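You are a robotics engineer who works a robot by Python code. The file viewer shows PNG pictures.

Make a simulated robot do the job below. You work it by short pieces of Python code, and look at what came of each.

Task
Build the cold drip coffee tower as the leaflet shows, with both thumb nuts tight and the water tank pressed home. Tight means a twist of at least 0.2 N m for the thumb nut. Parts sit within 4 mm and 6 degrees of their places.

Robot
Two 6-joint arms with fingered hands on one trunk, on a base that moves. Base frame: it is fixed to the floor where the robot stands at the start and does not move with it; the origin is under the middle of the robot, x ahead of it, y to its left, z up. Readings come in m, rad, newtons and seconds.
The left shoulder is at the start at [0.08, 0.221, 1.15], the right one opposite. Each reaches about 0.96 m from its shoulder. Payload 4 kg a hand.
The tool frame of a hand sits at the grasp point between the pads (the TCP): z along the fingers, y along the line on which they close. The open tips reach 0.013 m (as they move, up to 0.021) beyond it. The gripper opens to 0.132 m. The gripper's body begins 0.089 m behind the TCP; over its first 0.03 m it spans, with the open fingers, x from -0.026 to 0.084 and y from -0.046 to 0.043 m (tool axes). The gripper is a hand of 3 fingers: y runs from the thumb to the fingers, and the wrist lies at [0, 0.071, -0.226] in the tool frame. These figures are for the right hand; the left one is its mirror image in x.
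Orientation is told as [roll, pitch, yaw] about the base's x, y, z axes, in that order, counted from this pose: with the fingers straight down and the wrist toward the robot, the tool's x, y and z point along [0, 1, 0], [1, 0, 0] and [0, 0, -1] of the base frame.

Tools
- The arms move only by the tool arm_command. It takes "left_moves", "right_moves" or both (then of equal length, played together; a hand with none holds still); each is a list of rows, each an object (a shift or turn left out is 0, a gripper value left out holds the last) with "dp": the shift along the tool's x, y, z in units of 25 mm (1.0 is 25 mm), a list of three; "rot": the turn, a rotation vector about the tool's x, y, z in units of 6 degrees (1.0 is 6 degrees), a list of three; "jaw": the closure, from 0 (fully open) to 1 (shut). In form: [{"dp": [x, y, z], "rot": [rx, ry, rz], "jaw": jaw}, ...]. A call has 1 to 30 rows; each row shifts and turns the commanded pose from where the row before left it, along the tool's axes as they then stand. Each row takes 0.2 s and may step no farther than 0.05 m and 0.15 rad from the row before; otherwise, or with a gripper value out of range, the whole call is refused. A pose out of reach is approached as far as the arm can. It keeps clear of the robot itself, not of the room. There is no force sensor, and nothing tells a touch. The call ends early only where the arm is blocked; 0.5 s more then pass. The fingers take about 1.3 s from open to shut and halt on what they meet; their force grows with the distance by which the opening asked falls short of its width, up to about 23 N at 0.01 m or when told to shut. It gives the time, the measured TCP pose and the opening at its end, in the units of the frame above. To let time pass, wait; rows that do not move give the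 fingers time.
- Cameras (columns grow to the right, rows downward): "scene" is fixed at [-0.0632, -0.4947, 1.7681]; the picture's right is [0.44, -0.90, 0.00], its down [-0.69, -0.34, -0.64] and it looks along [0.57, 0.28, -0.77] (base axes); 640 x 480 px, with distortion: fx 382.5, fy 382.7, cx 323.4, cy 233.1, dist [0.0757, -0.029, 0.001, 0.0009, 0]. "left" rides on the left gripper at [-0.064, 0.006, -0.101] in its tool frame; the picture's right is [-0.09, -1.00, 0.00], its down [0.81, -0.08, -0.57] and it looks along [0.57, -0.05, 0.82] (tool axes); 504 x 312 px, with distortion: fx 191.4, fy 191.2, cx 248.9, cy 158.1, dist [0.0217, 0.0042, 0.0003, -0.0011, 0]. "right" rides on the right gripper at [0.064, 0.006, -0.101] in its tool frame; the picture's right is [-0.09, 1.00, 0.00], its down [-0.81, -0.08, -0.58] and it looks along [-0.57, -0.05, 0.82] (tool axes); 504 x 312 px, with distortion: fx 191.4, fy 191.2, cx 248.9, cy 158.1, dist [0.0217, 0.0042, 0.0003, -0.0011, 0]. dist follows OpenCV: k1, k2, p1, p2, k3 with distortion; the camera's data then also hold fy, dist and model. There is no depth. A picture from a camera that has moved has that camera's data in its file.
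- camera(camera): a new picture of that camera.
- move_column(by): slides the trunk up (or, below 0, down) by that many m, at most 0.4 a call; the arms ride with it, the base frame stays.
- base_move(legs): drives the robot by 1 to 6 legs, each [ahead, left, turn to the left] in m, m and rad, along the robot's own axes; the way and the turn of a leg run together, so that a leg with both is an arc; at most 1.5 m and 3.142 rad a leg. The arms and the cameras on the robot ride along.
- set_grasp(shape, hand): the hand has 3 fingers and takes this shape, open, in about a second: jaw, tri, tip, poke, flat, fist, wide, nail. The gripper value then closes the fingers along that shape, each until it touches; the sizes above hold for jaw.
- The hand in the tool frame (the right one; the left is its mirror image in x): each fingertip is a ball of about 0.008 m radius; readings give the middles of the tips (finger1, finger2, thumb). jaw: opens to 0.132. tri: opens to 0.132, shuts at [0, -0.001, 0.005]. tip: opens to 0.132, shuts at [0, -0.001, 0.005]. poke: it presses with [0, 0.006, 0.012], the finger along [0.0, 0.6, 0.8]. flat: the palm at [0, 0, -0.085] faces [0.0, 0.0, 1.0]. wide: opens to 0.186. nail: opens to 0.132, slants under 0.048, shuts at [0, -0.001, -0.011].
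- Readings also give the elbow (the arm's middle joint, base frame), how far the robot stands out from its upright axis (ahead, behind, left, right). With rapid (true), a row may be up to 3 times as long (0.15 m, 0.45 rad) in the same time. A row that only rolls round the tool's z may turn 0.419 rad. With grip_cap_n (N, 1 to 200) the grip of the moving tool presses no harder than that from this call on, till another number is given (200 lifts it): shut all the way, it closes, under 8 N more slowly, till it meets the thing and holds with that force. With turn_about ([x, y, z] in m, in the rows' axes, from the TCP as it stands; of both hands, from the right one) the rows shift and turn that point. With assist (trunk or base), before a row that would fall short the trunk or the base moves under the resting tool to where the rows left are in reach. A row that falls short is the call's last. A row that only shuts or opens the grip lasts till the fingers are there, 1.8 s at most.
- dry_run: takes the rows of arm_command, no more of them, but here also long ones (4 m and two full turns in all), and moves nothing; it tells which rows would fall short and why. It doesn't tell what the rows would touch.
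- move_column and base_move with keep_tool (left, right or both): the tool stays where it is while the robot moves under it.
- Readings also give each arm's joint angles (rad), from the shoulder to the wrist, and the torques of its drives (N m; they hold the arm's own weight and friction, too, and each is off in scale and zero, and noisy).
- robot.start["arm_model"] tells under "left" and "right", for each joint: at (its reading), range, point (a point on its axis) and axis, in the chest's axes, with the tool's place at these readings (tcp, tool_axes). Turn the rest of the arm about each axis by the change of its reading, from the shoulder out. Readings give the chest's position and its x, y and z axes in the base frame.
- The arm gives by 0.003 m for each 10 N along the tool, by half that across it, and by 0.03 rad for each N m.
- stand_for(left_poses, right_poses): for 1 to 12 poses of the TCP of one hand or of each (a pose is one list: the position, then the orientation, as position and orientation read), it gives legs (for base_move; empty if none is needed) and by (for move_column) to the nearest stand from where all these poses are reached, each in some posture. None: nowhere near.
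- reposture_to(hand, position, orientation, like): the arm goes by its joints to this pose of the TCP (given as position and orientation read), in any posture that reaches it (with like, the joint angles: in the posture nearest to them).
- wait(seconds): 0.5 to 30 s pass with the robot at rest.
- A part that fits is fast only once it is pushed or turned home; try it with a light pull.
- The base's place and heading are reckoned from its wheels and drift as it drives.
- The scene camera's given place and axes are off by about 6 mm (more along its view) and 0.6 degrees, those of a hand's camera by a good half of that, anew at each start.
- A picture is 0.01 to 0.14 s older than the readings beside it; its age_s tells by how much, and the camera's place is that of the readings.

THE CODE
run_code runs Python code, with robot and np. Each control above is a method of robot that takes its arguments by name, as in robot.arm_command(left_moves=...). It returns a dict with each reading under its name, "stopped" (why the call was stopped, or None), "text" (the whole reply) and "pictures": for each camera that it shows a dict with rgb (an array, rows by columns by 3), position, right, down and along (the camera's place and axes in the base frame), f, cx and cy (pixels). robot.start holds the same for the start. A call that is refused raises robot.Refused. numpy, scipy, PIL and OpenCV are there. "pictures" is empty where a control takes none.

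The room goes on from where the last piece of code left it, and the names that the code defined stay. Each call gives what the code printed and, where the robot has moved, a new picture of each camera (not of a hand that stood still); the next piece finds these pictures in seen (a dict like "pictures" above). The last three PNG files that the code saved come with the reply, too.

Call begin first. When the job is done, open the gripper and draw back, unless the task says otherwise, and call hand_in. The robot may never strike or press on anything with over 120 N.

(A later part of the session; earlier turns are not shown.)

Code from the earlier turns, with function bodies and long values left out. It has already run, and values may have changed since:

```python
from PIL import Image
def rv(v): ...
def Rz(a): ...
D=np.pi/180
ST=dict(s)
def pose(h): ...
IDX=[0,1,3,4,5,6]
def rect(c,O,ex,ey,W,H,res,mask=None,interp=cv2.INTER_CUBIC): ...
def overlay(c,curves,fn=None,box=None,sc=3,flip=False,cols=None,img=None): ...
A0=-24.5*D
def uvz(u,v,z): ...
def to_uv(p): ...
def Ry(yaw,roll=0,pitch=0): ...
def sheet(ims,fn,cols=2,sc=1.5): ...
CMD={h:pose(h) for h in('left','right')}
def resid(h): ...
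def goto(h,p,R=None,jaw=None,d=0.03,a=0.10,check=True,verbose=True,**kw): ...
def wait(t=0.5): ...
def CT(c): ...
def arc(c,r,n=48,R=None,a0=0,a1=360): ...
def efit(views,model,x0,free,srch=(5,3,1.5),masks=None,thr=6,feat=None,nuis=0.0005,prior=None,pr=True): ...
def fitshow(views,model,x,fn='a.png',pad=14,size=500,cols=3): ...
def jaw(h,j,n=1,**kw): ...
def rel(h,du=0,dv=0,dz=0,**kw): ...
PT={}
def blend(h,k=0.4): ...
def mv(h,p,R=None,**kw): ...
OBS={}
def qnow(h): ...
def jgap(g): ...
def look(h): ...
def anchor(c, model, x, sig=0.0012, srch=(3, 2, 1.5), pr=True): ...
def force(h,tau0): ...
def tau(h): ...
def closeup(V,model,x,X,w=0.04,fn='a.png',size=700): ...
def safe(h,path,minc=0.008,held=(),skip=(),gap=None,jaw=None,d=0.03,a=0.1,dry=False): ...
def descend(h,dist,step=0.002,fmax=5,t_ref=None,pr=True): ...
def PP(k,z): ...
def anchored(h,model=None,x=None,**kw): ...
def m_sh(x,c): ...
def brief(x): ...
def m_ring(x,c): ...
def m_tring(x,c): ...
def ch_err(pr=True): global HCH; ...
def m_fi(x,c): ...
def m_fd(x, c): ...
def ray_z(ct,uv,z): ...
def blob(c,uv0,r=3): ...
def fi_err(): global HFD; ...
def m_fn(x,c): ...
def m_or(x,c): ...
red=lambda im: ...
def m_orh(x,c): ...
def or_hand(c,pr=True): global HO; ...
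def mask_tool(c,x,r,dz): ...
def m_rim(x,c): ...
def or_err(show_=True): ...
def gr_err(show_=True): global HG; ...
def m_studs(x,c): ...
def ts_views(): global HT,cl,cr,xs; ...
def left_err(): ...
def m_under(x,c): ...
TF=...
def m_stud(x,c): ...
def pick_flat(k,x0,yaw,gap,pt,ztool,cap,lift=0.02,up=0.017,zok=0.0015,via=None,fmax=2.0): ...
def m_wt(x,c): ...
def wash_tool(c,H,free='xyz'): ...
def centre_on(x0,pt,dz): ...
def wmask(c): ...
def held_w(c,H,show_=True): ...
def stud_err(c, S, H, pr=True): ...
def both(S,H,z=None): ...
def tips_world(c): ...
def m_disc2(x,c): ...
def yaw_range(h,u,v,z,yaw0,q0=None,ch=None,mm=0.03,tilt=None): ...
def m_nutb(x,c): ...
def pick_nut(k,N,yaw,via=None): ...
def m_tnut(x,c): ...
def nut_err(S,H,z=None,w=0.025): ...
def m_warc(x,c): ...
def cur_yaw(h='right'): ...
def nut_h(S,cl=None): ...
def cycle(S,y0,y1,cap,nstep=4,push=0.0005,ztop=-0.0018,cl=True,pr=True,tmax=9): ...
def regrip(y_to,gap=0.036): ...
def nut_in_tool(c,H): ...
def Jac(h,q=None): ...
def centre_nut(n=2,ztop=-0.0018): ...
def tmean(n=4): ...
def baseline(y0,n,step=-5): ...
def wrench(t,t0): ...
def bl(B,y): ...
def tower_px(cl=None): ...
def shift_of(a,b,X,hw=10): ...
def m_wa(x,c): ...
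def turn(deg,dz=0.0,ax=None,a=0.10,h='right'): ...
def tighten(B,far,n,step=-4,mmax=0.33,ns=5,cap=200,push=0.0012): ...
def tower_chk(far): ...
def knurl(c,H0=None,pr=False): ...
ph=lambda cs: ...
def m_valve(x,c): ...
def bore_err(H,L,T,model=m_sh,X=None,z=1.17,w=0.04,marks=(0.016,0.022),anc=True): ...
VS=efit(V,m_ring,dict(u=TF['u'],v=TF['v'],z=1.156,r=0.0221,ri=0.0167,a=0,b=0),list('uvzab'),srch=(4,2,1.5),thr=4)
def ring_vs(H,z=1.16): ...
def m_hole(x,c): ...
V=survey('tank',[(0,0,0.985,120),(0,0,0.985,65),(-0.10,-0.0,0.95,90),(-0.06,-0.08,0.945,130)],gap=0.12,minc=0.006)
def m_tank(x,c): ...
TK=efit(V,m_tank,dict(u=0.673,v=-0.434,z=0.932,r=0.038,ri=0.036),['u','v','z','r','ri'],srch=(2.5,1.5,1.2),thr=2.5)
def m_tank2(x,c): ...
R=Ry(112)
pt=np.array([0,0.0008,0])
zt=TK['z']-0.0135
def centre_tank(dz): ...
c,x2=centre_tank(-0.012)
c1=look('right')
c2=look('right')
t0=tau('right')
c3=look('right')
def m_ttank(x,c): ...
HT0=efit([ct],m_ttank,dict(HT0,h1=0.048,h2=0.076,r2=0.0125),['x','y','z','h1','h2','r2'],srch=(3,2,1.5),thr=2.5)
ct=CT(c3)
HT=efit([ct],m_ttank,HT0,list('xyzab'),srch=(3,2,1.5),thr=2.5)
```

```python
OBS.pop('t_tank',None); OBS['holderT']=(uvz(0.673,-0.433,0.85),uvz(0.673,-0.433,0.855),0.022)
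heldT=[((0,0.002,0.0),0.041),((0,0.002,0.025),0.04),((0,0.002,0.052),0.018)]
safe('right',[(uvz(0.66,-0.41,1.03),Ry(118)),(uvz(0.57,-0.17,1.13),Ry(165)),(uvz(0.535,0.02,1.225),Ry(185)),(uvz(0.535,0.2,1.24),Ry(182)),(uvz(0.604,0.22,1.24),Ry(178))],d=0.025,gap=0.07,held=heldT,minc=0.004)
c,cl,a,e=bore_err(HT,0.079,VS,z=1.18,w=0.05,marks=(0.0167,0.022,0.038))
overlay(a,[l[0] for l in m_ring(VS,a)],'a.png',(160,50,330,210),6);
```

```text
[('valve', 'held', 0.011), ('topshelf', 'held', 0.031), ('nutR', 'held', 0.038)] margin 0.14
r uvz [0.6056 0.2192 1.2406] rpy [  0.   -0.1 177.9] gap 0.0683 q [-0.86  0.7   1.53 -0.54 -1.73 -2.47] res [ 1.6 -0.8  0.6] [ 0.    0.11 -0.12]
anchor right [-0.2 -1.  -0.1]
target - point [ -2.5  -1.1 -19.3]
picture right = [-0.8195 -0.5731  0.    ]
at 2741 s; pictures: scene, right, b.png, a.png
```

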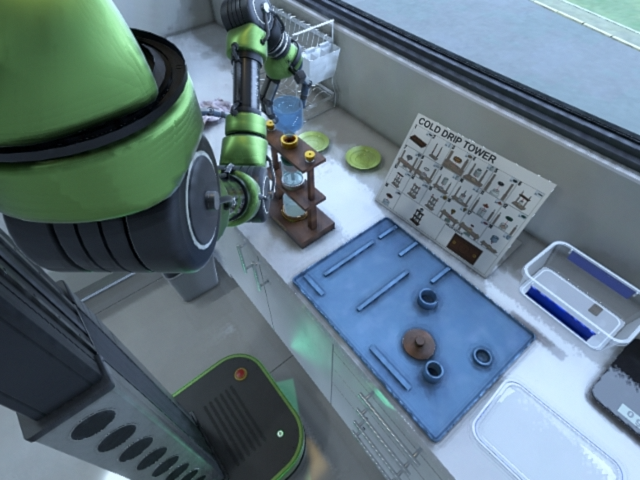

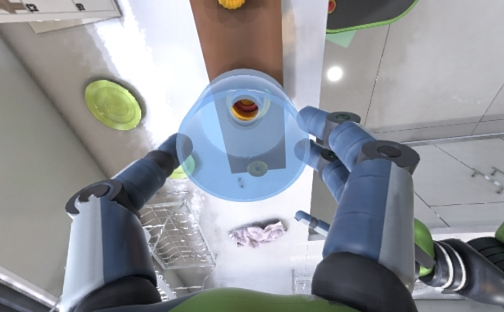

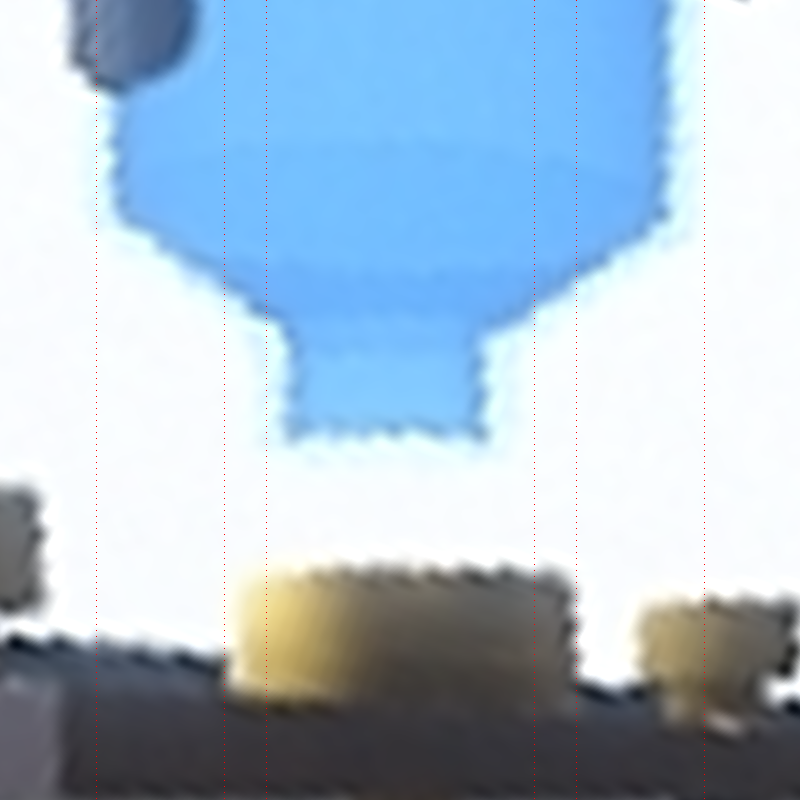

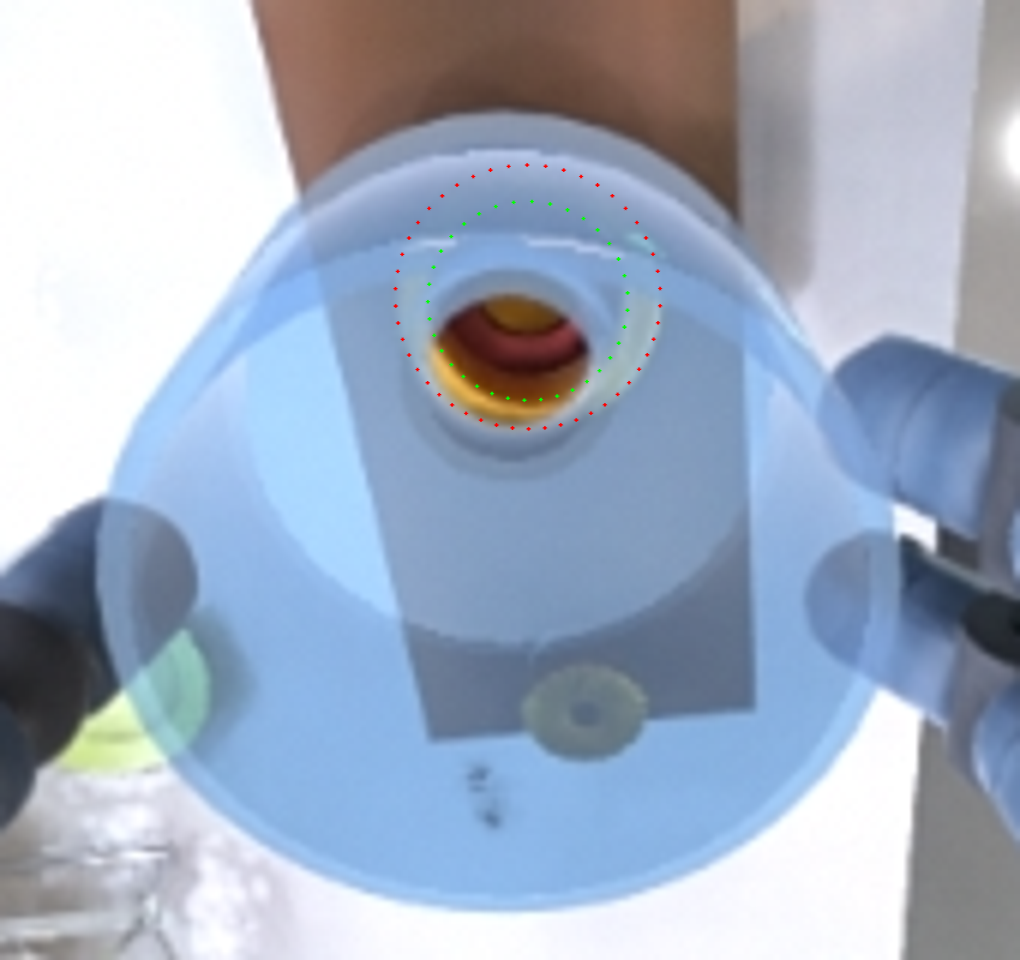

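```python
rel('right',-0.002,-0.0008,-0.014,d=0.005,verbose=False)
c,cl,a,e=bore_err(HT,0.079,VS,z=1.165,w=0.03,marks=(0.0125,0.0167,0.022))
ct=CT(c); ct['mask']=None; HTb=efit([ct],m_ttank,HT,list('xyzab'),srch=(2,1.5),thr=2.5)
overlay(a,[l[0] for l in m_ring(VS,a)],'a.png',(205,70,285,150),11);
```

```text
anchor right [ 0.6  0.1 -0.3]
target - point [ 0.1 -0.5 -5.9]
picture right = [-0.8191 -0.5736  0.    ]
{'x': 0.0003, 'y': 0.0022, 'z': -0.0137, 'a': 0.0097, 'b': -0.0109} n [136] mad [0.13]
at 2743 s; pictures: scene, right, b.png, a.png
```

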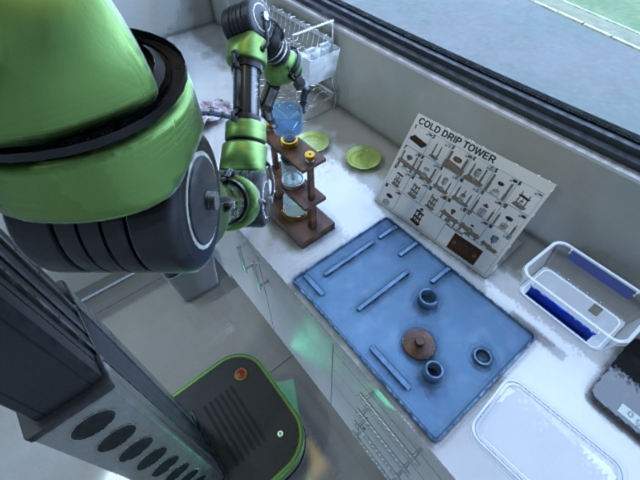

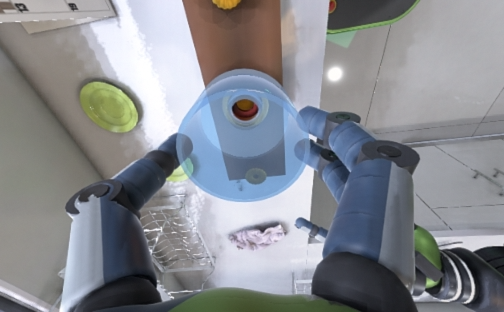

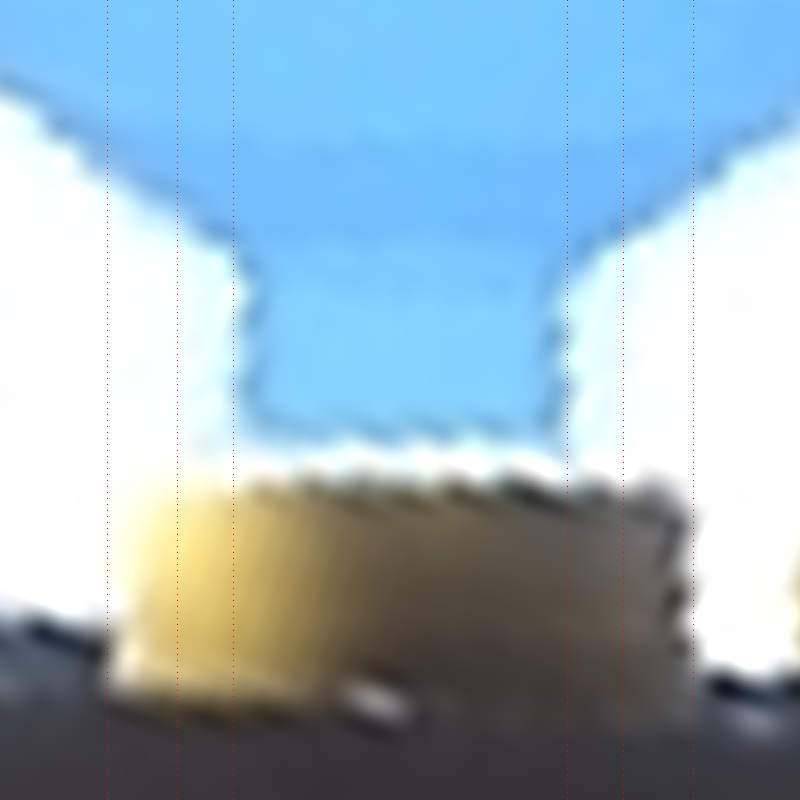

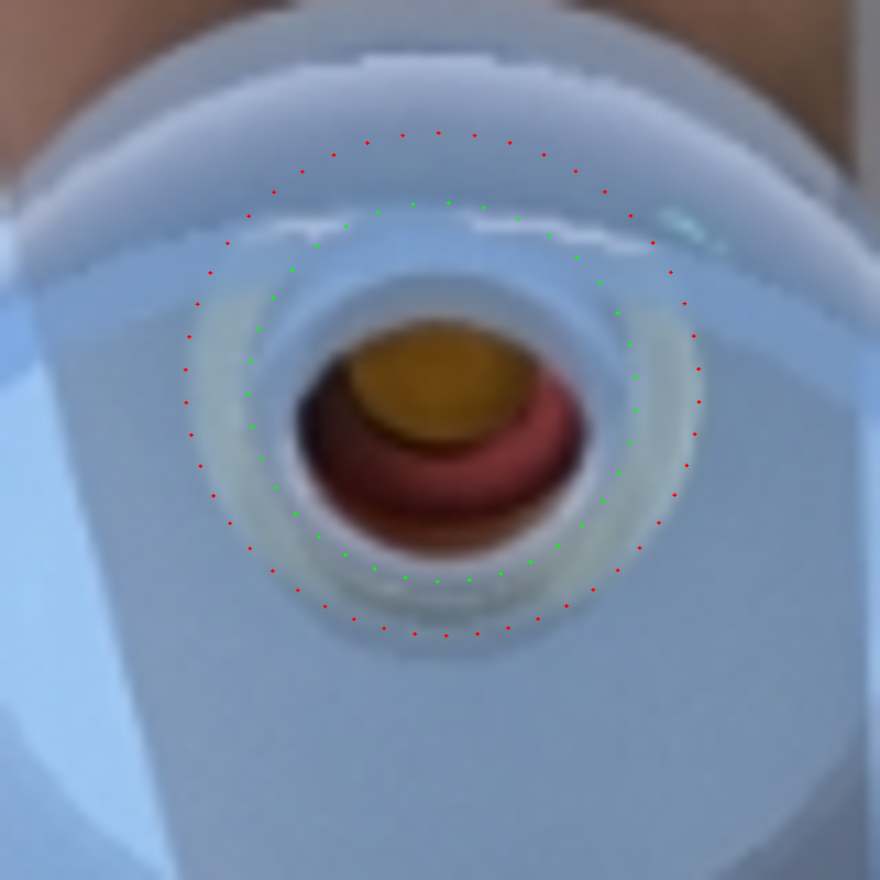

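```python
p,R=CMD['right']; Rn=rv([HTb['a'],HTb['b'],0]); sp=np.array([HTb['x'],HTb['y'],HTb['z']])+Rn[:,2]*0.080; R1=R@Rn.T
goto('right',p+R@sp-R1@sp+uvz(0,-0.0003,0),R1,verbose=False); c,cl,a,e=bore_err(HTb,0.080,VS,z=1.165,w=0.03,marks=(0.0125,0.0167,0.022))
rel('right',e[0]*0.0006,e[1]*0.0006,0,verbose=False); wait(0.5)
t0=tau('right'); ok=descend('right',0.0165,0.0015,4.5,t0); c,cl,a,e=bore_err(HTb,0.080,VS,z=1.165,w=0.03,marks=(0.0125,0.0167,0.022)); print(ST['right_fingertips'])
ct=CT(c); ct['mask']=None; HTc=efit([ct],m_ttank,HTb,list('xyzab'),srch=(2,1.5),thr=2.5); overlay(a,[l[0] for l in m_ring(VS,a)],'a.png',(205,70,285,150),11);
```

```text
anchor right [ 0.4  0.2 -0.3]
target - point [-0.2 -0.  -5.1]
picture right = [-0.819  -0.5738  0.    ]
down 1.5 z 1.2253 F [ 0.3  0.  -0.6] res [0.8 0.7 0.6]
down 3.0 z 1.2228 F [ 0.3  0.1 -0.6] res [ 0.6  0.5 -0.4]
down 4.5 z 1.2234 F [-0.1 -0.1 -0.1] res [ 0.1 -0.   1.7]
down 6.0 z 1.2212 F [ 0.  -0.3  0.1] res [ 0.7 -0.4  1. ]
down 7.5 z 1.2202 F [ 0.2  0.3 -0.2] res [-0.6 -0.4  1.5]
down 9.0 z 1.2186 F [-0.2  0.1  0.1] res [ 0.3 -0.4  1.4]
down 10.5 z 1.2181 F [ 0.3 -0.4 -0.6] res [-0.4  1.   2.4]
down 12.0 z 1.2154 F [ 0.7 -0.6 -0.7] res [ 1.6 -0.9  1.2]
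down 13.5 z 1.2153 F [ 0.2 -0.2 -0.4] res [-0.7  0.9  2.6]
down 15.0 z 1.215 F [-0.  -0.7 -2.3] res [-0.7  0.7  3.8]
down 16.5 z 1.2149 F [ 0.4 -0.2 -5.1] res [-0.3  1.2  5.2]
anchor right [-0.1  0.1 -0.3]
target - point [-0.1 -0.7  8.6]
picture right = [-0.8188 -0.5741  0.    ]
[[0.0118, 0.0429, 0.0048], [-0.0125, 0.0436, 0.0052], [-0.0006, -0.0432, 0.004]]
{'x': 0.0, 'y': 0.0021, 'z': -0.0142, 'a': 0.0056, 'b': -0.0016} n [135] mad [0.13]
at 2758 s; pictures: scene, right, b.png, a.png
```

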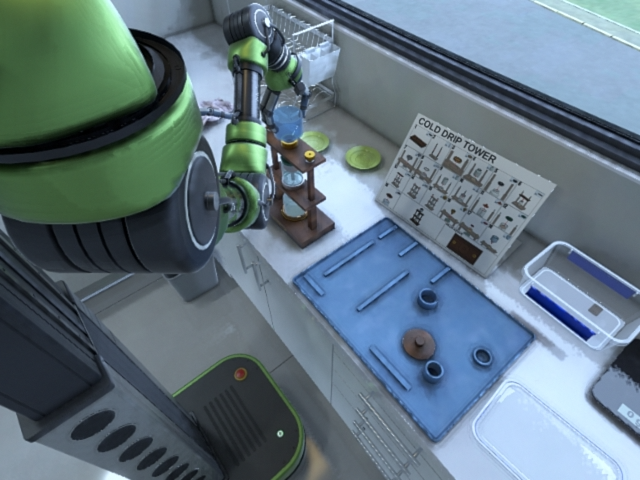

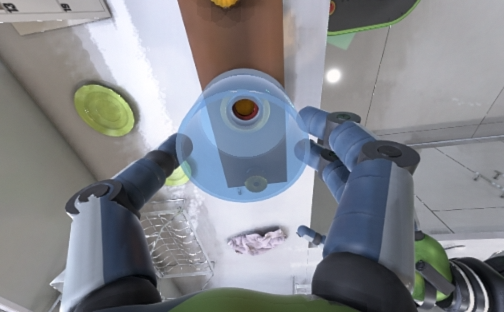

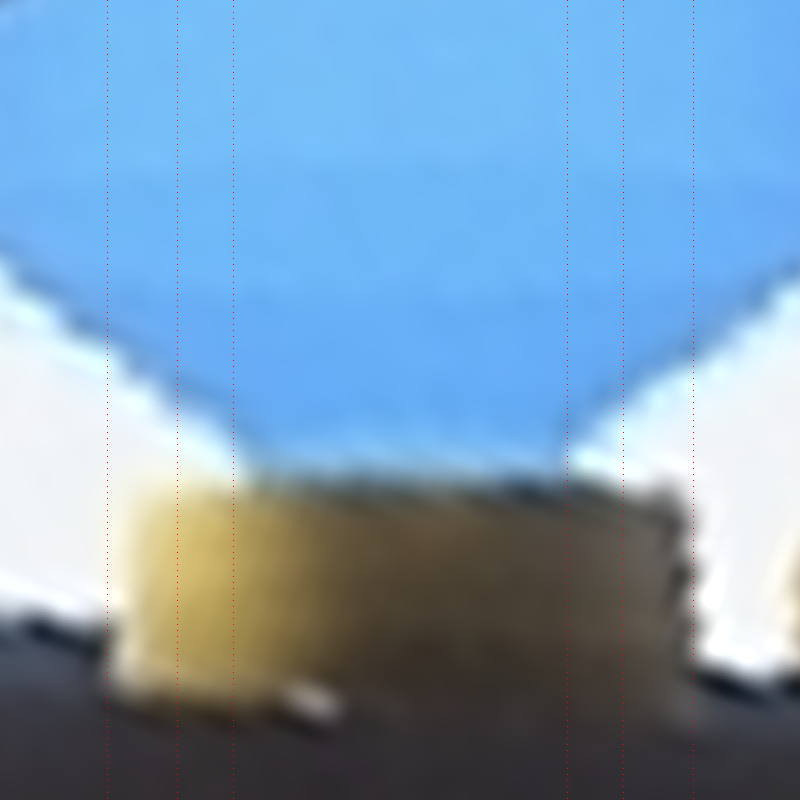

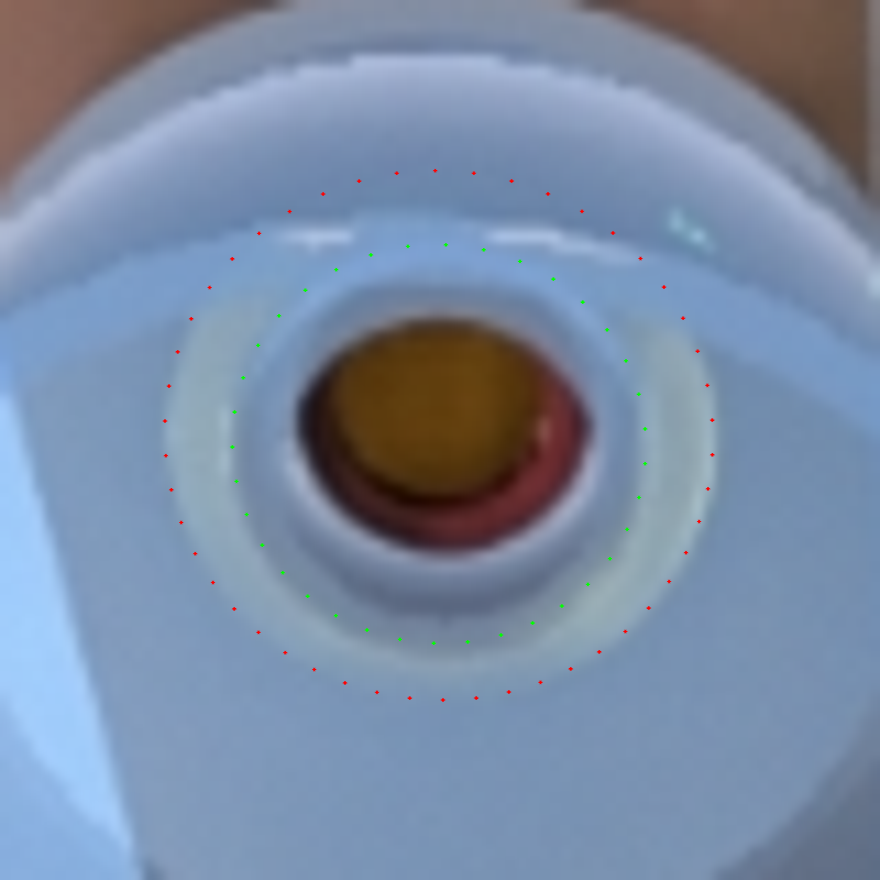

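```python
def side(cl,z=1.175,w=0.045,res=0.0002):
    X=uvz(VS['u'],VS['v'],z); d=X-cl['position']; d[2]=0; d/=np.linalg.norm(d); ex=np.cross(d,[0,0,1.]); n=int(2*w/res)
    return rect(cl,X-ex*w+[0,0,w],ex,[0,0,-1.],n,n,res)[0]
def heights(cl):
    im=side(cl).astype(float); zz=1.22-np.arange(450)*0.0002; out=[]
    # cone edge (red channel: tank is dark in red, window bright) at +-24..30 mm
    for xs in (slice(75,105),slice(345,375)):
        g=im[:,xs,0].mean(1); k=slice(150,300); lo=g[150:170].mean(); hi=g[280:300].mean(); out.append(1.22-0.0002*(150+((hi-np.clip(g[k],lo,hi))/(hi-lo)).sum()))
    g=im[:,305:325,2].mean(1); lo=g[335:350].mean(); hi=g[280:290].mean(); out.append(1.22-0.0002*(280+((np.clip(g[280:350],lo,hi)-lo)/(hi-lo)).sum()))
    return np.round(out,4)
print(heights(cl)); Image.fromarray(side(cl)).resize((900,900)).save('b.png')
jaw('right',1.0,2,grip_cap_n=200); LOG=[]
def press_step(dz):
    rel('right',0,0,-dz,d=0.001,verbose=False); w=wrench(tmean(2),t0[IDX]); c=look('right'); cl=look('left'); ct=CT(c); ct['mask']=None
    Hh=efit([ct],m_ttank,HTc,list('xyzab'),srch=(3,2,1.5),thr=2.5,pr=False); HTc.update(Hh); h=heights(cl)
    print('F',w[:3].round(1),'tcp z',round(c['tcp'][0][2],4),'tank in hand',np.round([Hh['x']*1e3,Hh['y']*1e3,Hh['z']*1e3,Hh['a']/D,Hh['b']/D],1),'heights',h,'rel',round((h[0]+h[1])/2*1e3-h[2]*1e3,2)); return w,c,cl
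for i in range(6):
    w,c,cl=press_step(0.0015)
    if w[2]<-22 or np.hypot(w[0],w[1])>5: break
```

```text
[1.1714 1.1705 1.158 ]
gap 0.0671 [[0.0118, 0.0429, 0.0048], [-0.0125, 0.0436, 0.0052], [-0.0003, -0.0418, 0.0045]]
F [ 1.1  0.  -8.6] tcp z 1.2144 tank in hand [  0.2   2.5 -14.6   0.5  -0.3] heights [1.1719 1.1708 1.1578] rel 13.55
F [  3.2   1.3 -10.2] tcp z 1.2142 tank in hand [  0.2   2.6 -14.7   0.6  -0.3] heights [1.1729 1.1701 1.158 ] rel 13.5
F [  2.8   0.5 -11.9] tcp z 1.214 tank in hand [  0.1   2.6 -14.8   0.5  -0.2] heights [1.1725 1.1701 1.158 ] rel 13.3
F [  4.8   4.2 -14. ] tcp z 1.2138 tank in hand [  0.1   2.6 -14.8   0.5  -0.2] heights [1.1719 1.1706 1.1584] rel 12.85
at 2765 s; pictures: scene, b.png
```

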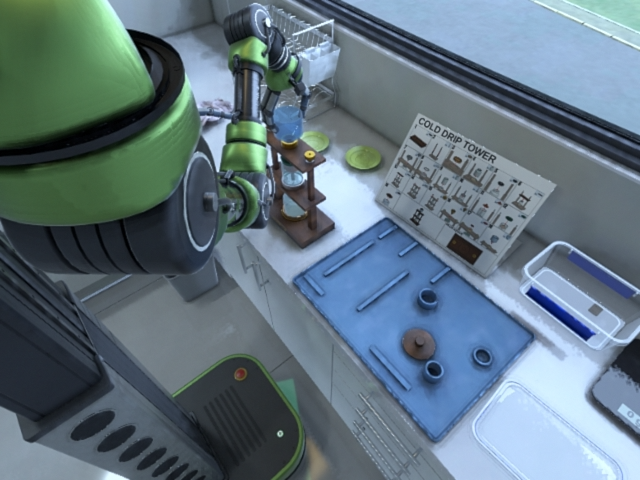

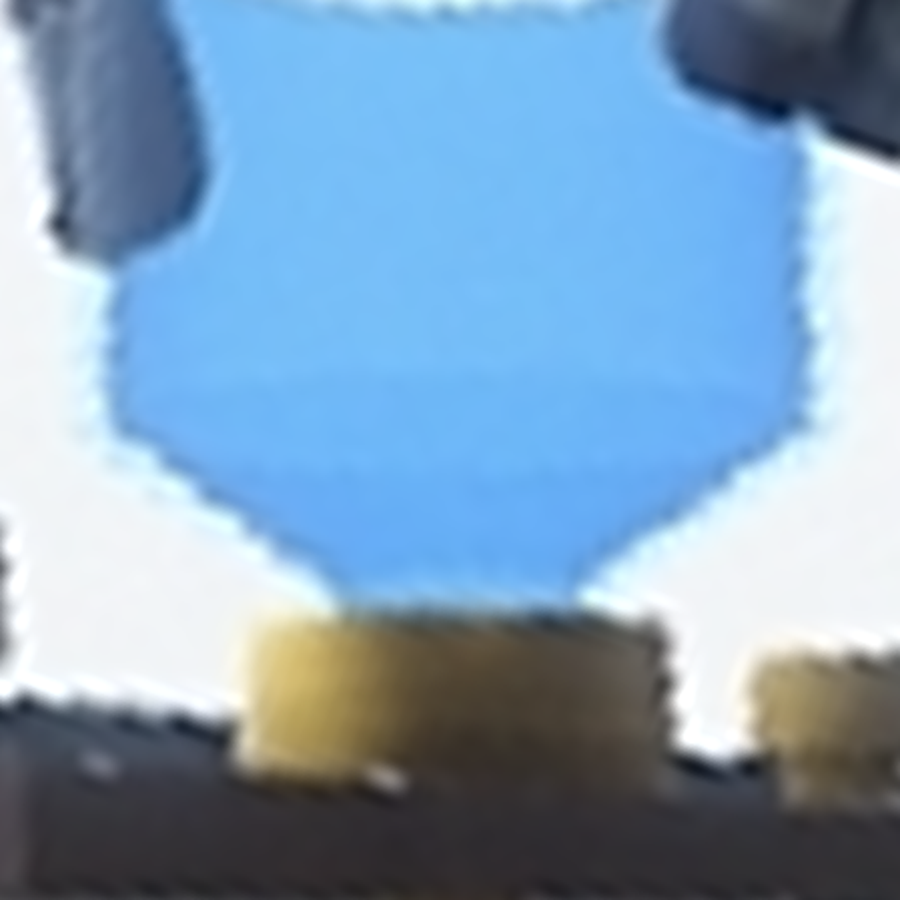

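```python
w=wrench(tmean(8),t0[IDX]); print(w.round(2), tower_chk(1), resid('right'))
for i in range(3):
    if np.hypot(w[0],w[1])<1.5: break
    rel('right',-w[0]*0.0002,-w[1]*0.0002,0,verbose=False); w=wrench(tmean(6),t0[IDX]); print(w.round(2), tower_chk(1), heights(look('left')))
```

```text
[  2.16   1.38 -13.85  -0.37   0.46  -0.15] [array([ 0.4, -0.2]), array([-0.2, -0.1]), array([ 0. , -0.4])] (array([ 0.4716,  0.5718, 10.1749]), array([ 0.0502, -0.0286,  0.0456]))
[  2.39   2.06 -13.91  -0.53   0.47  -0.17] [array([ 0.3, -0.3]), array([-0.2, -0.1]), array([ 0.1, -0.4])] [1.172  1.1706 1.1582]
[  1.82   0.4  -14.17  -0.32   0.38  -0.1 ] [array([ 0.3, -0.2]), array([-0.2, -0. ]), array([-0.5, -0.3])] [1.1722 1.17   1.158 ]
[  1.97   1.71 -15.61  -0.49   0.46  -0.16] [array([ 0.4, -0.2]), array([-0.2, -0.1]), array([-0.9, -0.2])] [1.1732 1.1691 1.1581]
at 2780 s; pictures: scene
```

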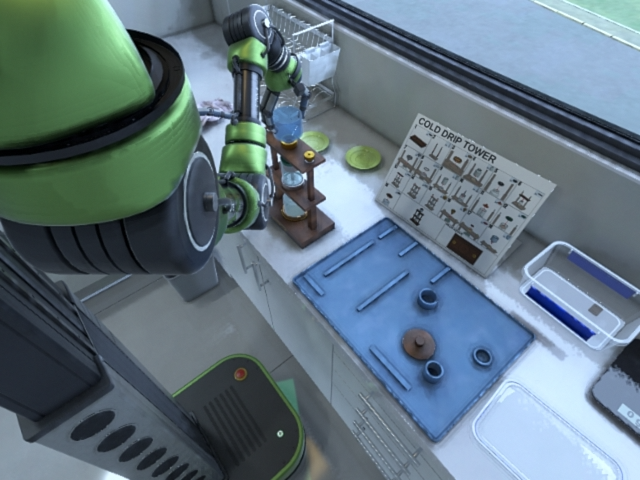

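```python
rel('right',0.001,0.0006,0,verbose=False)
for i in range(8):
    w,c,cl=press_step(0.002); tc=tower_chk(1); print('   tower',[t.tolist() for t in tc],ST['right_fingertips'])
    if w[2]<-30 or abs(tc[2][0])>2.5 or HTc['z']<-0.02: break
```

```text
F [  2.    1.6 -16.4] tcp z 1.2134 tank in hand [  0.2   2.7 -15.2   0.6  -0.1] heights [1.1724 1.1697 1.1581] rel 12.95
   tower [[0.5, -0.2], [-0.2, -0.0], [-0.5, -0.4]] [[0.0118, 0.0429, 0.0048], [-0.0125, 0.0436, 0.0052], [-0.0003, -0.0416, 0.0039]]
F [  3.2   3.4 -20.4] tcp z 1.212 tank in hand [  0.3   3.4 -15.8   0.8  -0.1] heights [1.1726 1.1708 1.1586] rel 13.1
   tower [[0.8, -0.5], [-0.3, -0.1], [-0.3, -0.5]] [[0.0118, 0.0445, 0.0039], [-0.0125, 0.0436, 0.0052], [0.0, -0.0406, 0.0032]]
F [  2.7   3.  -23. ] tcp z 1.2118 tank in hand [  0.3   3.5 -16.    0.7  -0.1] heights [1.1727 1.1707 1.1589] rel 12.8
   tower [[0.8, -0.7], [-0.3, -0.1], [-0.1, -0.7]] [[0.0118, 0.0445, 0.0039], [-0.0125, 0.0436, 0.0052], [0.0, -0.0406, 0.0032]]
F [  2.8   2.7 -25.6] tcp z 1.2123 tank in hand [  0.2   3.5 -16.3   0.8  -0. ] heights [1.1731 1.1712 1.1589] rel 13.25
   tower [[1.1, -0.8], [-0.3, -0.1], [-0.1, -0.8]] [[0.0118, 0.0445, 0.0039], [-0.0125, 0.0436, 0.0052], [0.0, -0.0406, 0.0032]]
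F [  2.8   4.3 -29.5] tcp z 1.2119 tank in hand [  0.2   3.6 -16.6   0.7   0. ] heights [1.1721 1.1702 1.1578] rel 13.35
   tower [[1.5, -1.1], [-0.3, -0.1], [0.3, -1.1]] [[0.0118, 0.0445, 0.0039], [-0.0125, 0.0436, 0.0052], [0.0, -0.0406, 0.0032]]
F [  4.4   5.2 -32.4] tcp z 1.2107 tank in hand [  0.2   3.6 -16.9   0.8   0.1] heights [1.1719 1.1705 1.1579] rel 13.3
   tower [[1.7, -1.2], [-0.2, 0.1], [0.3, -1.2]] [[0.0118, 0.0445, 0.0039], [-0.0119, 0.0436, 0.0039], [0.0003, -0.04, 0.0031]]
at 2790 s; pictures: scene
```

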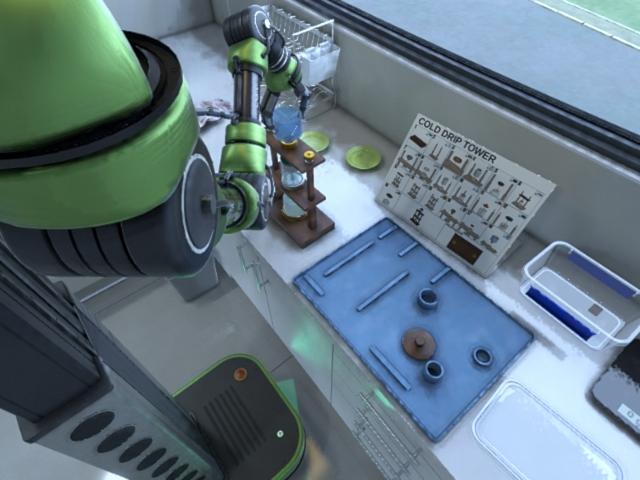

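```python
for dz in (0.006,0.006,0.005,0.003):
    w,c,cl=press_step(-dz)
    if w[2]>-3: break
ims=[side(cl)]
for i in range(5):
    w,c,cl=press_step(-0.001); ims.append(side(cl))
    if w[2]>3.5 or heights(cl)[0]+heights(cl)[1]>2*1.1735: break
sheet([ims[0],ims[-1]],'b.png',2,2)
```

```text
F [  2.2   1.8 -24.8] tcp z 1.2112 tank in hand [  0.2   3.6 -16.4   0.8  -0.1] heights [1.1732 1.1697 1.1586] rel 12.85
F [  1.8   1.2 -14.1] tcp z 1.2119 tank in hand [  0.3   3.6 -15.8   0.9  -0.2] heights [1.1729 1.1698 1.1582] rel 13.15
F [ 0.7 -1.7 -4.5] tcp z 1.2137 tank in hand [  0.3   3.7 -15.2   0.9  -0.4] heights [1.173  1.1698 1.158 ] rel 13.4
F [1.3 0.1 1.2] tcp z 1.2143 tank in hand [  0.6   3.8 -14.8   1.1  -1.2] heights [1.1754 1.1712 1.1595] rel 13.8
F [0.6 0.2 1.2] tcp z 1.2148 tank in hand [  0.4   3.8 -14.8   1.   -0.7] heights [1.1756 1.1719 1.1604] rel 13.35
at 2802 s; pictures: scene, right, b.png
```

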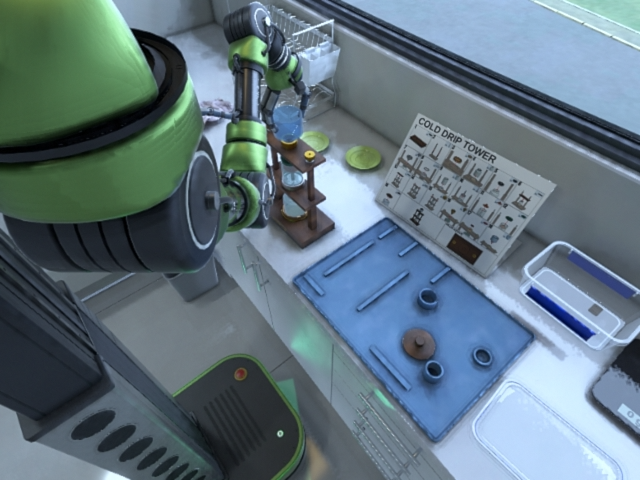

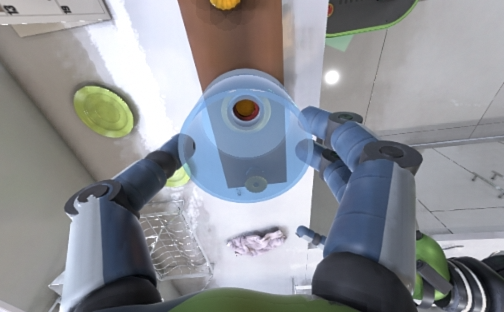

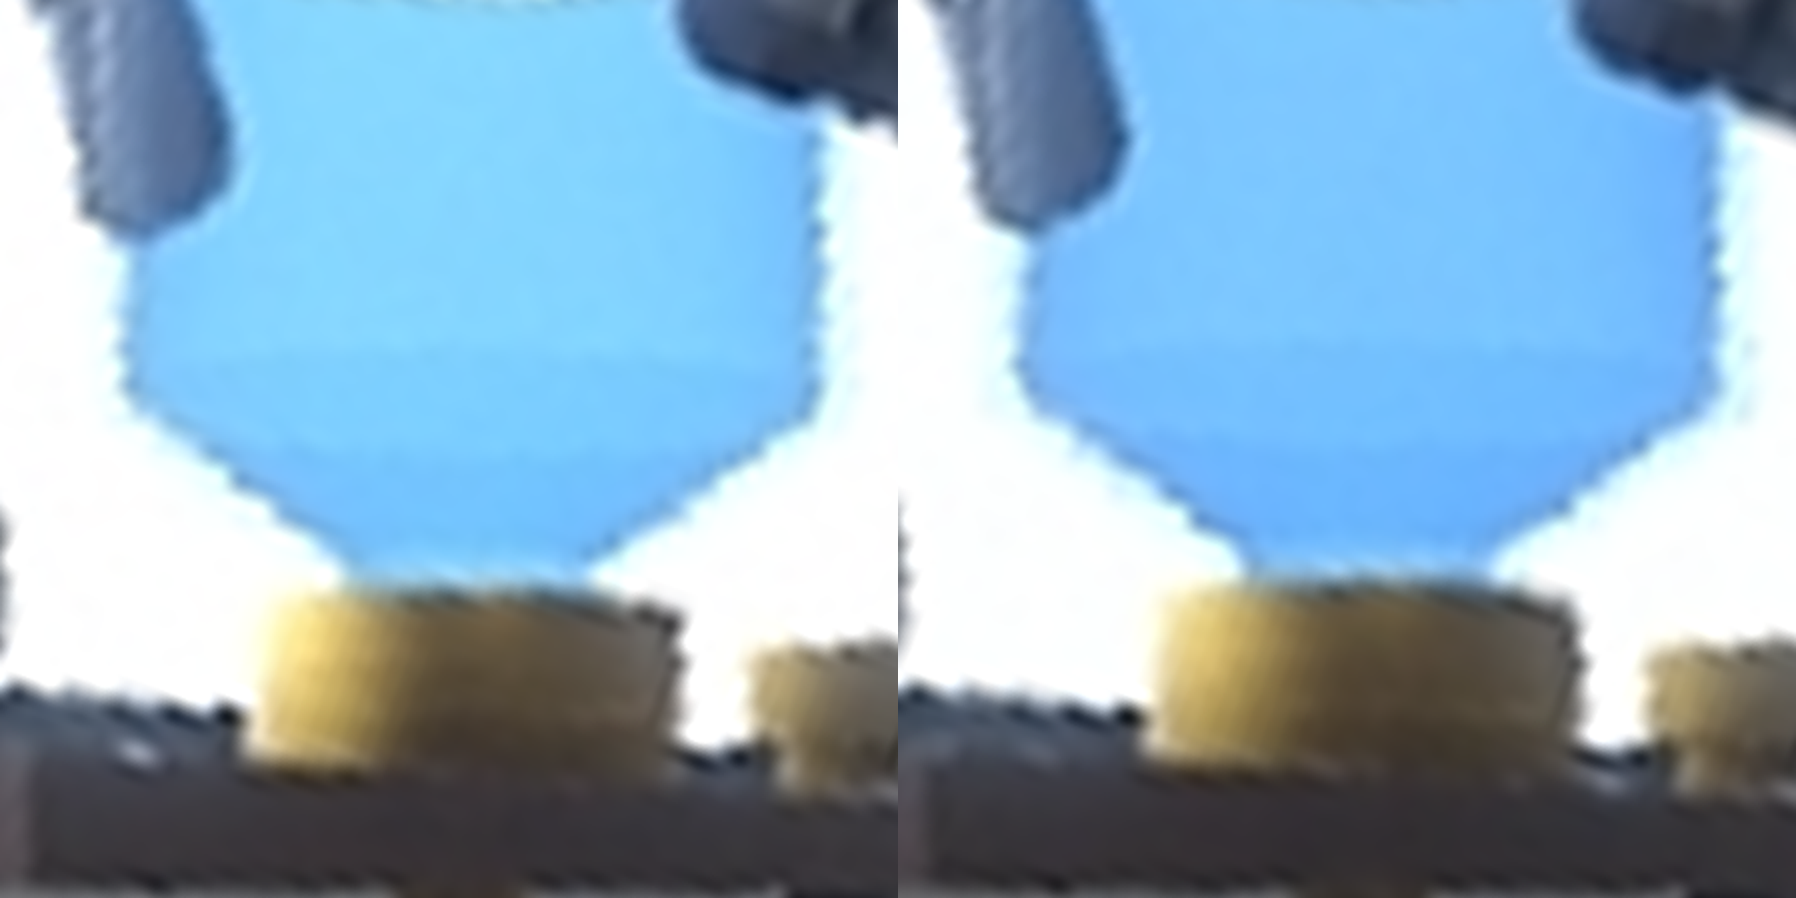

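```python
w,c,cl=press_step(-0.0015); ims=[side(cl)]
for i in range(7):
    w,c,cl=press_step(0.0012)
    if w[2]<-4: break
ims.append(side(cl)); sheet(ims,'b.png',2,2)
```

```text
F [ 0.2 -0.6  1.1] tcp z 1.2177 tank in hand [  0.5   3.8 -14.8   1.   -0.8] heights [1.1769 1.1736 1.1615] rel 13.75
F [0.9 0.2 0.8] tcp z 1.216 tank in hand [  0.5   3.8 -14.8   1.   -0.8] heights [1.1764 1.1726 1.1613] rel 13.2
F [-0.  -0.4  0.7] tcp z 1.2149 tank in hand [  0.5   3.8 -14.8   1.1  -0.9] heights [1.175  1.1712 1.1596] rel 13.5
F [0.9 0.3 0.3] tcp z 1.2132 tank in hand [  0.5   3.8 -14.8   1.   -0.8] heights [1.1743 1.1702 1.1591] rel 13.15
F [ 1.9 -0.6 -1.9] tcp z 1.2139 tank in hand [  0.4   3.8 -15.    1.   -0.6] heights [1.1742 1.1694 1.1588] rel 13.0
F [ 2.3  1.3 -4.1] tcp z 1.2131 tank in hand [  0.4   3.8 -15.2   0.9  -0.4] heights [1.1738 1.1698 1.1586] rel 13.2
at 2811 s; pictures: scene, b.png
```

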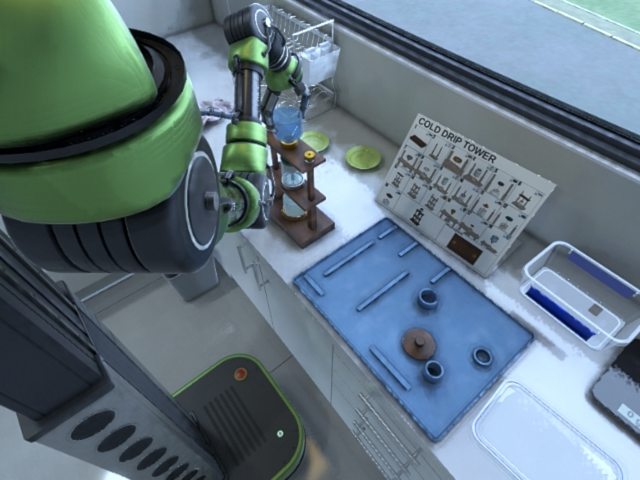

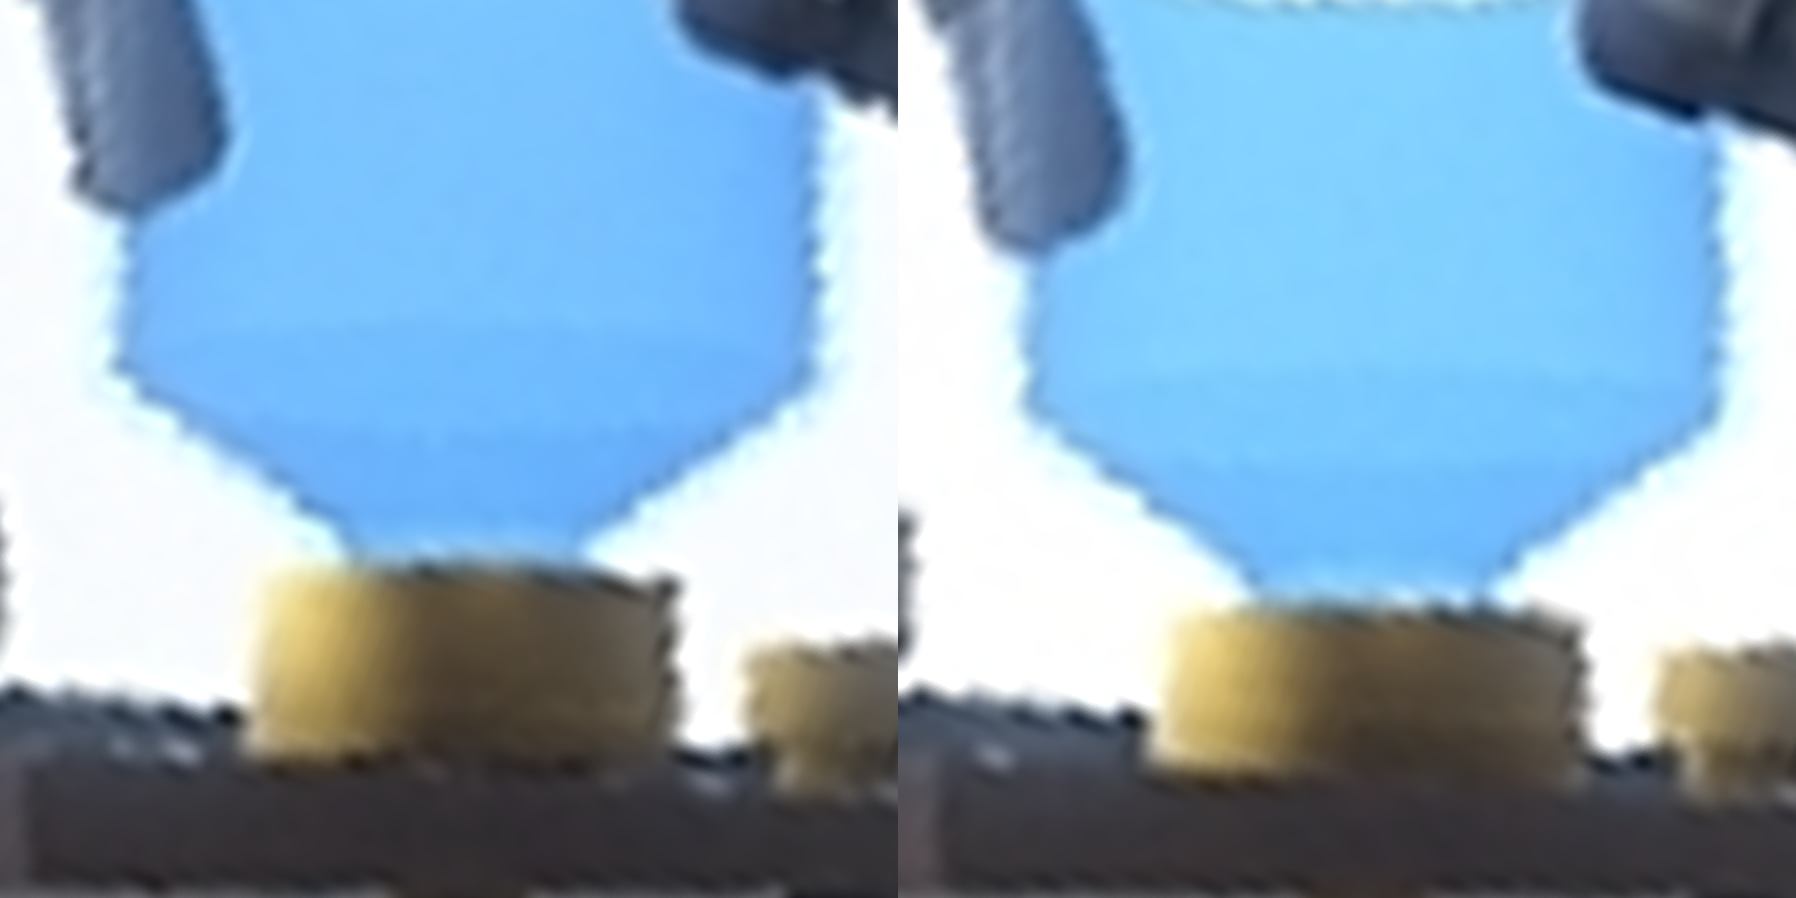

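```python
rel('right',0,0,0.001,verbose=False); jaw('right',jgap(0.10),2); wait(0.5); rel('right',0,0,0.04,d=0.01); blend('right'); wait(0.6); c=look('right'); cl=look('left'); print(heights(cl),tower_chk(1))
V=[anchor(c,m_sh,TF)]; mv('right',CMD['right'][0],Ry(200)); wait(0.6); V.append(anchored('right',m_sh,TF))
def m_wtank(x,c):
    R=Rz(A0)@rv([x['a'],x['b'],0]); o=uvz(x['u'],x['v'],x['z']); return [arc(o,x['r'],48,R),arc(o,x['ri'],48,R)]
TS=efit(V,m_wtank,dict(u=VS['u'],v=VS['v'],z=1.228,r=TK['r'],ri=TK['ri'],a=0,b=0),list('uvzab'),srch=(3,2,1.5),thr=2.5); fitshow(V,m_wtank,TS,'a.png',size=650)
Image.fromarray(side(cl,1.18,0.07,0.0002)).save('b.png')
```

```text
gap 0.0996 [[0.0123, 0.0578, 0.0048], [-0.0113, 0.0576, 0.0051], [-0.0006, -0.0597, 0.0039]]
r uvz [0.6035 0.2191 1.2518] rpy [  0.7  -0.5 177.9] gap 0.0996 q [-0.86  0.73  1.53 -0.54 -1.76 -2.48] res [ 0.5 -0.   2.6] [-0.12 -0.08 -0.07]
[1.173  1.1707 1.1587] [array([-0., -0.]), array([-0.2, -0. ]), array([-0.3,  0.1])]
anchor right [-0.2 -0.5 -0.3]
r uvz [0.6041 0.2188 1.252 ] rpy [   0.     0.3 -160. ] gap 0.0996 q [-0.83  0.67  1.62 -0.3  -1.65 -2.79] res [ 1.  -0.3  1.7] [ 0.12 -0.32 -0.  ]
anchor right [-0.1 -0.8 -0.4]
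{'u': 0.6011, 'v': 0.22, 'z': 1.2282, 'a': -0.0083, 'b': 0.0002} n [94, 94] mad [0.13, 0.14]
at 2818 s; pictures: scene, right, a.png, b.png
```

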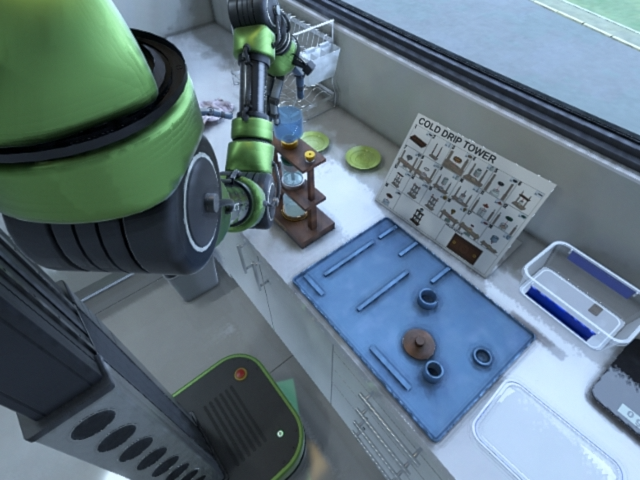

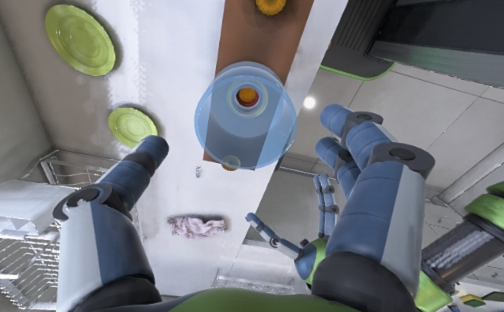

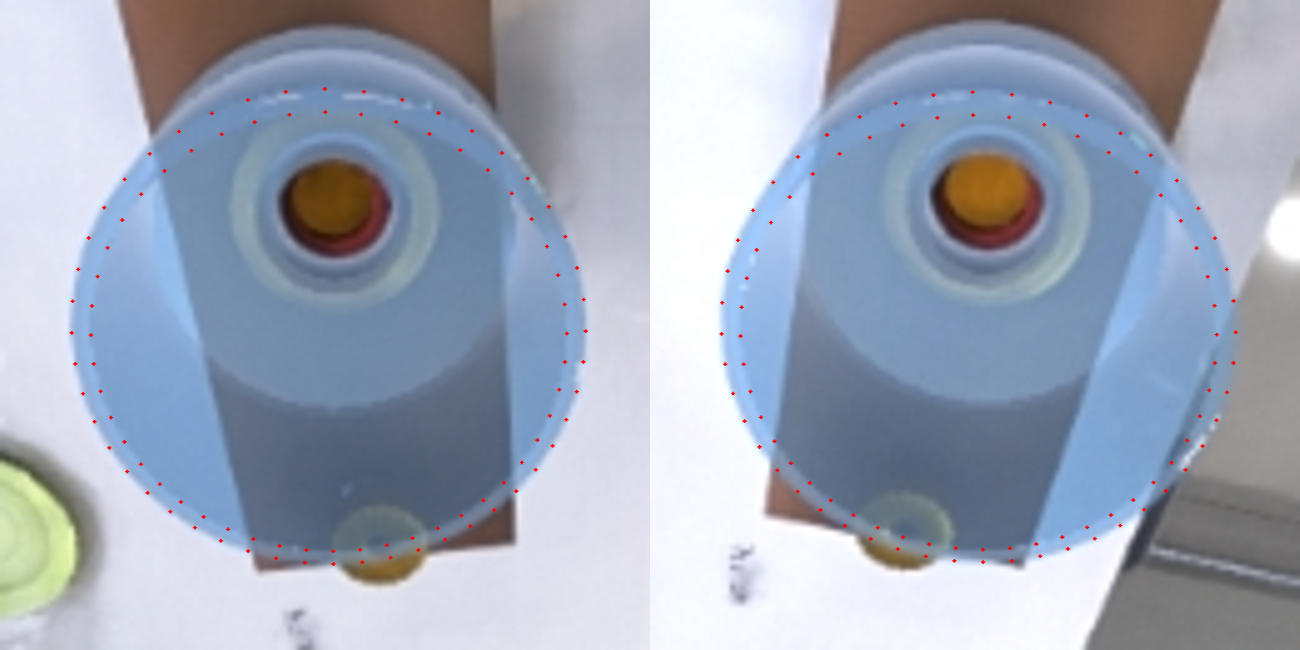

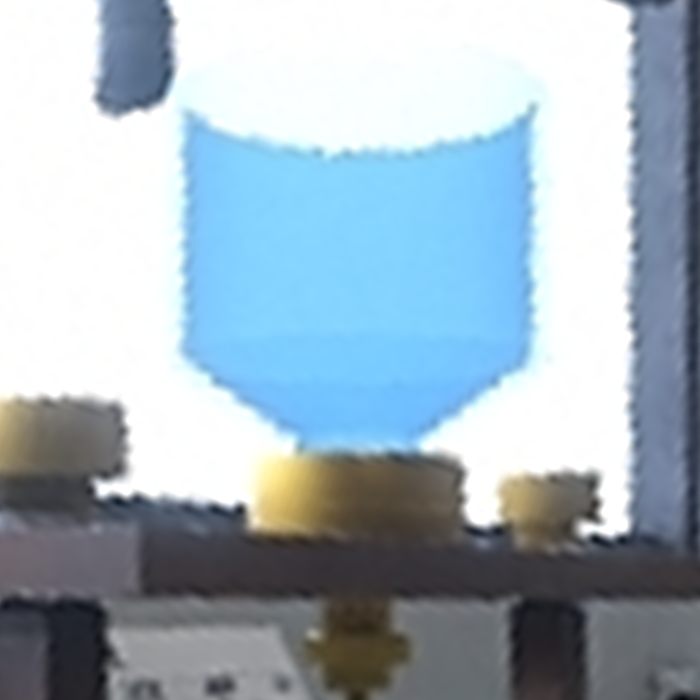

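```python
import inspect
print(list(OBS.keys()))
print(brief(PT['lid']))
print(OBS['t_lid'], OBS['t_knob'])
```

```text
['counter', 'leaflet', 'rack', 'board', 'post1', 'postu1', 'post-1', 'postu-1', 't_lid', 't_knob', 'coaster', 'carafe', 'neck', 't_rim', 'shelf', 'holderF', 'funnel', 'chamber', 'topshelf', 'stud1', 'stud-1', 'nutL', 'nutR', 'holderV', 'valve', 'holderT']
{'u': 0.5788, 'v': -0.317, 'z': 0.8639, 'r': 0.0388}
('cyl', array([ 0.3953, -0.5285,  0.    ]), 0.03876558421404979, 0.85, 0.8638782403263201) ('cyl', array([ 0.3953, -0.5285,  0.    ]), 0.009, 0.85, 0.881)
at 2818 s; pictures: none, as the robot has not moved
```

```python
OBS['tank']=('cyl',uvz(0.6011,0.22,0),0.039,1.157,1.2285)
p,R=pose('right'); print(to_uv(p), qnow('right').round(2))
safe('right',[(uvz(0.604,0.219,1.268),Ry(200)),(uvz(0.53,0.2,1.265),Ry(195)),(uvz(0.535,0.02,1.225),Ry(185)),(uvz(0.57,-0.17,1.13),Ry(165))],gap=0.10,dry=True)
```

```text
[0.6043 0.2189 1.2522] [-0.83  0.67  0.    1.62 -0.3  -1.65 -2.79]
[('tank', 'tip', 0.018), ('nutR', 'tip', 0.07), ('stud-1', 'tip', 0.079)] margin 0.14
at 2818 s; pictures: none, as the robot has not moved
```

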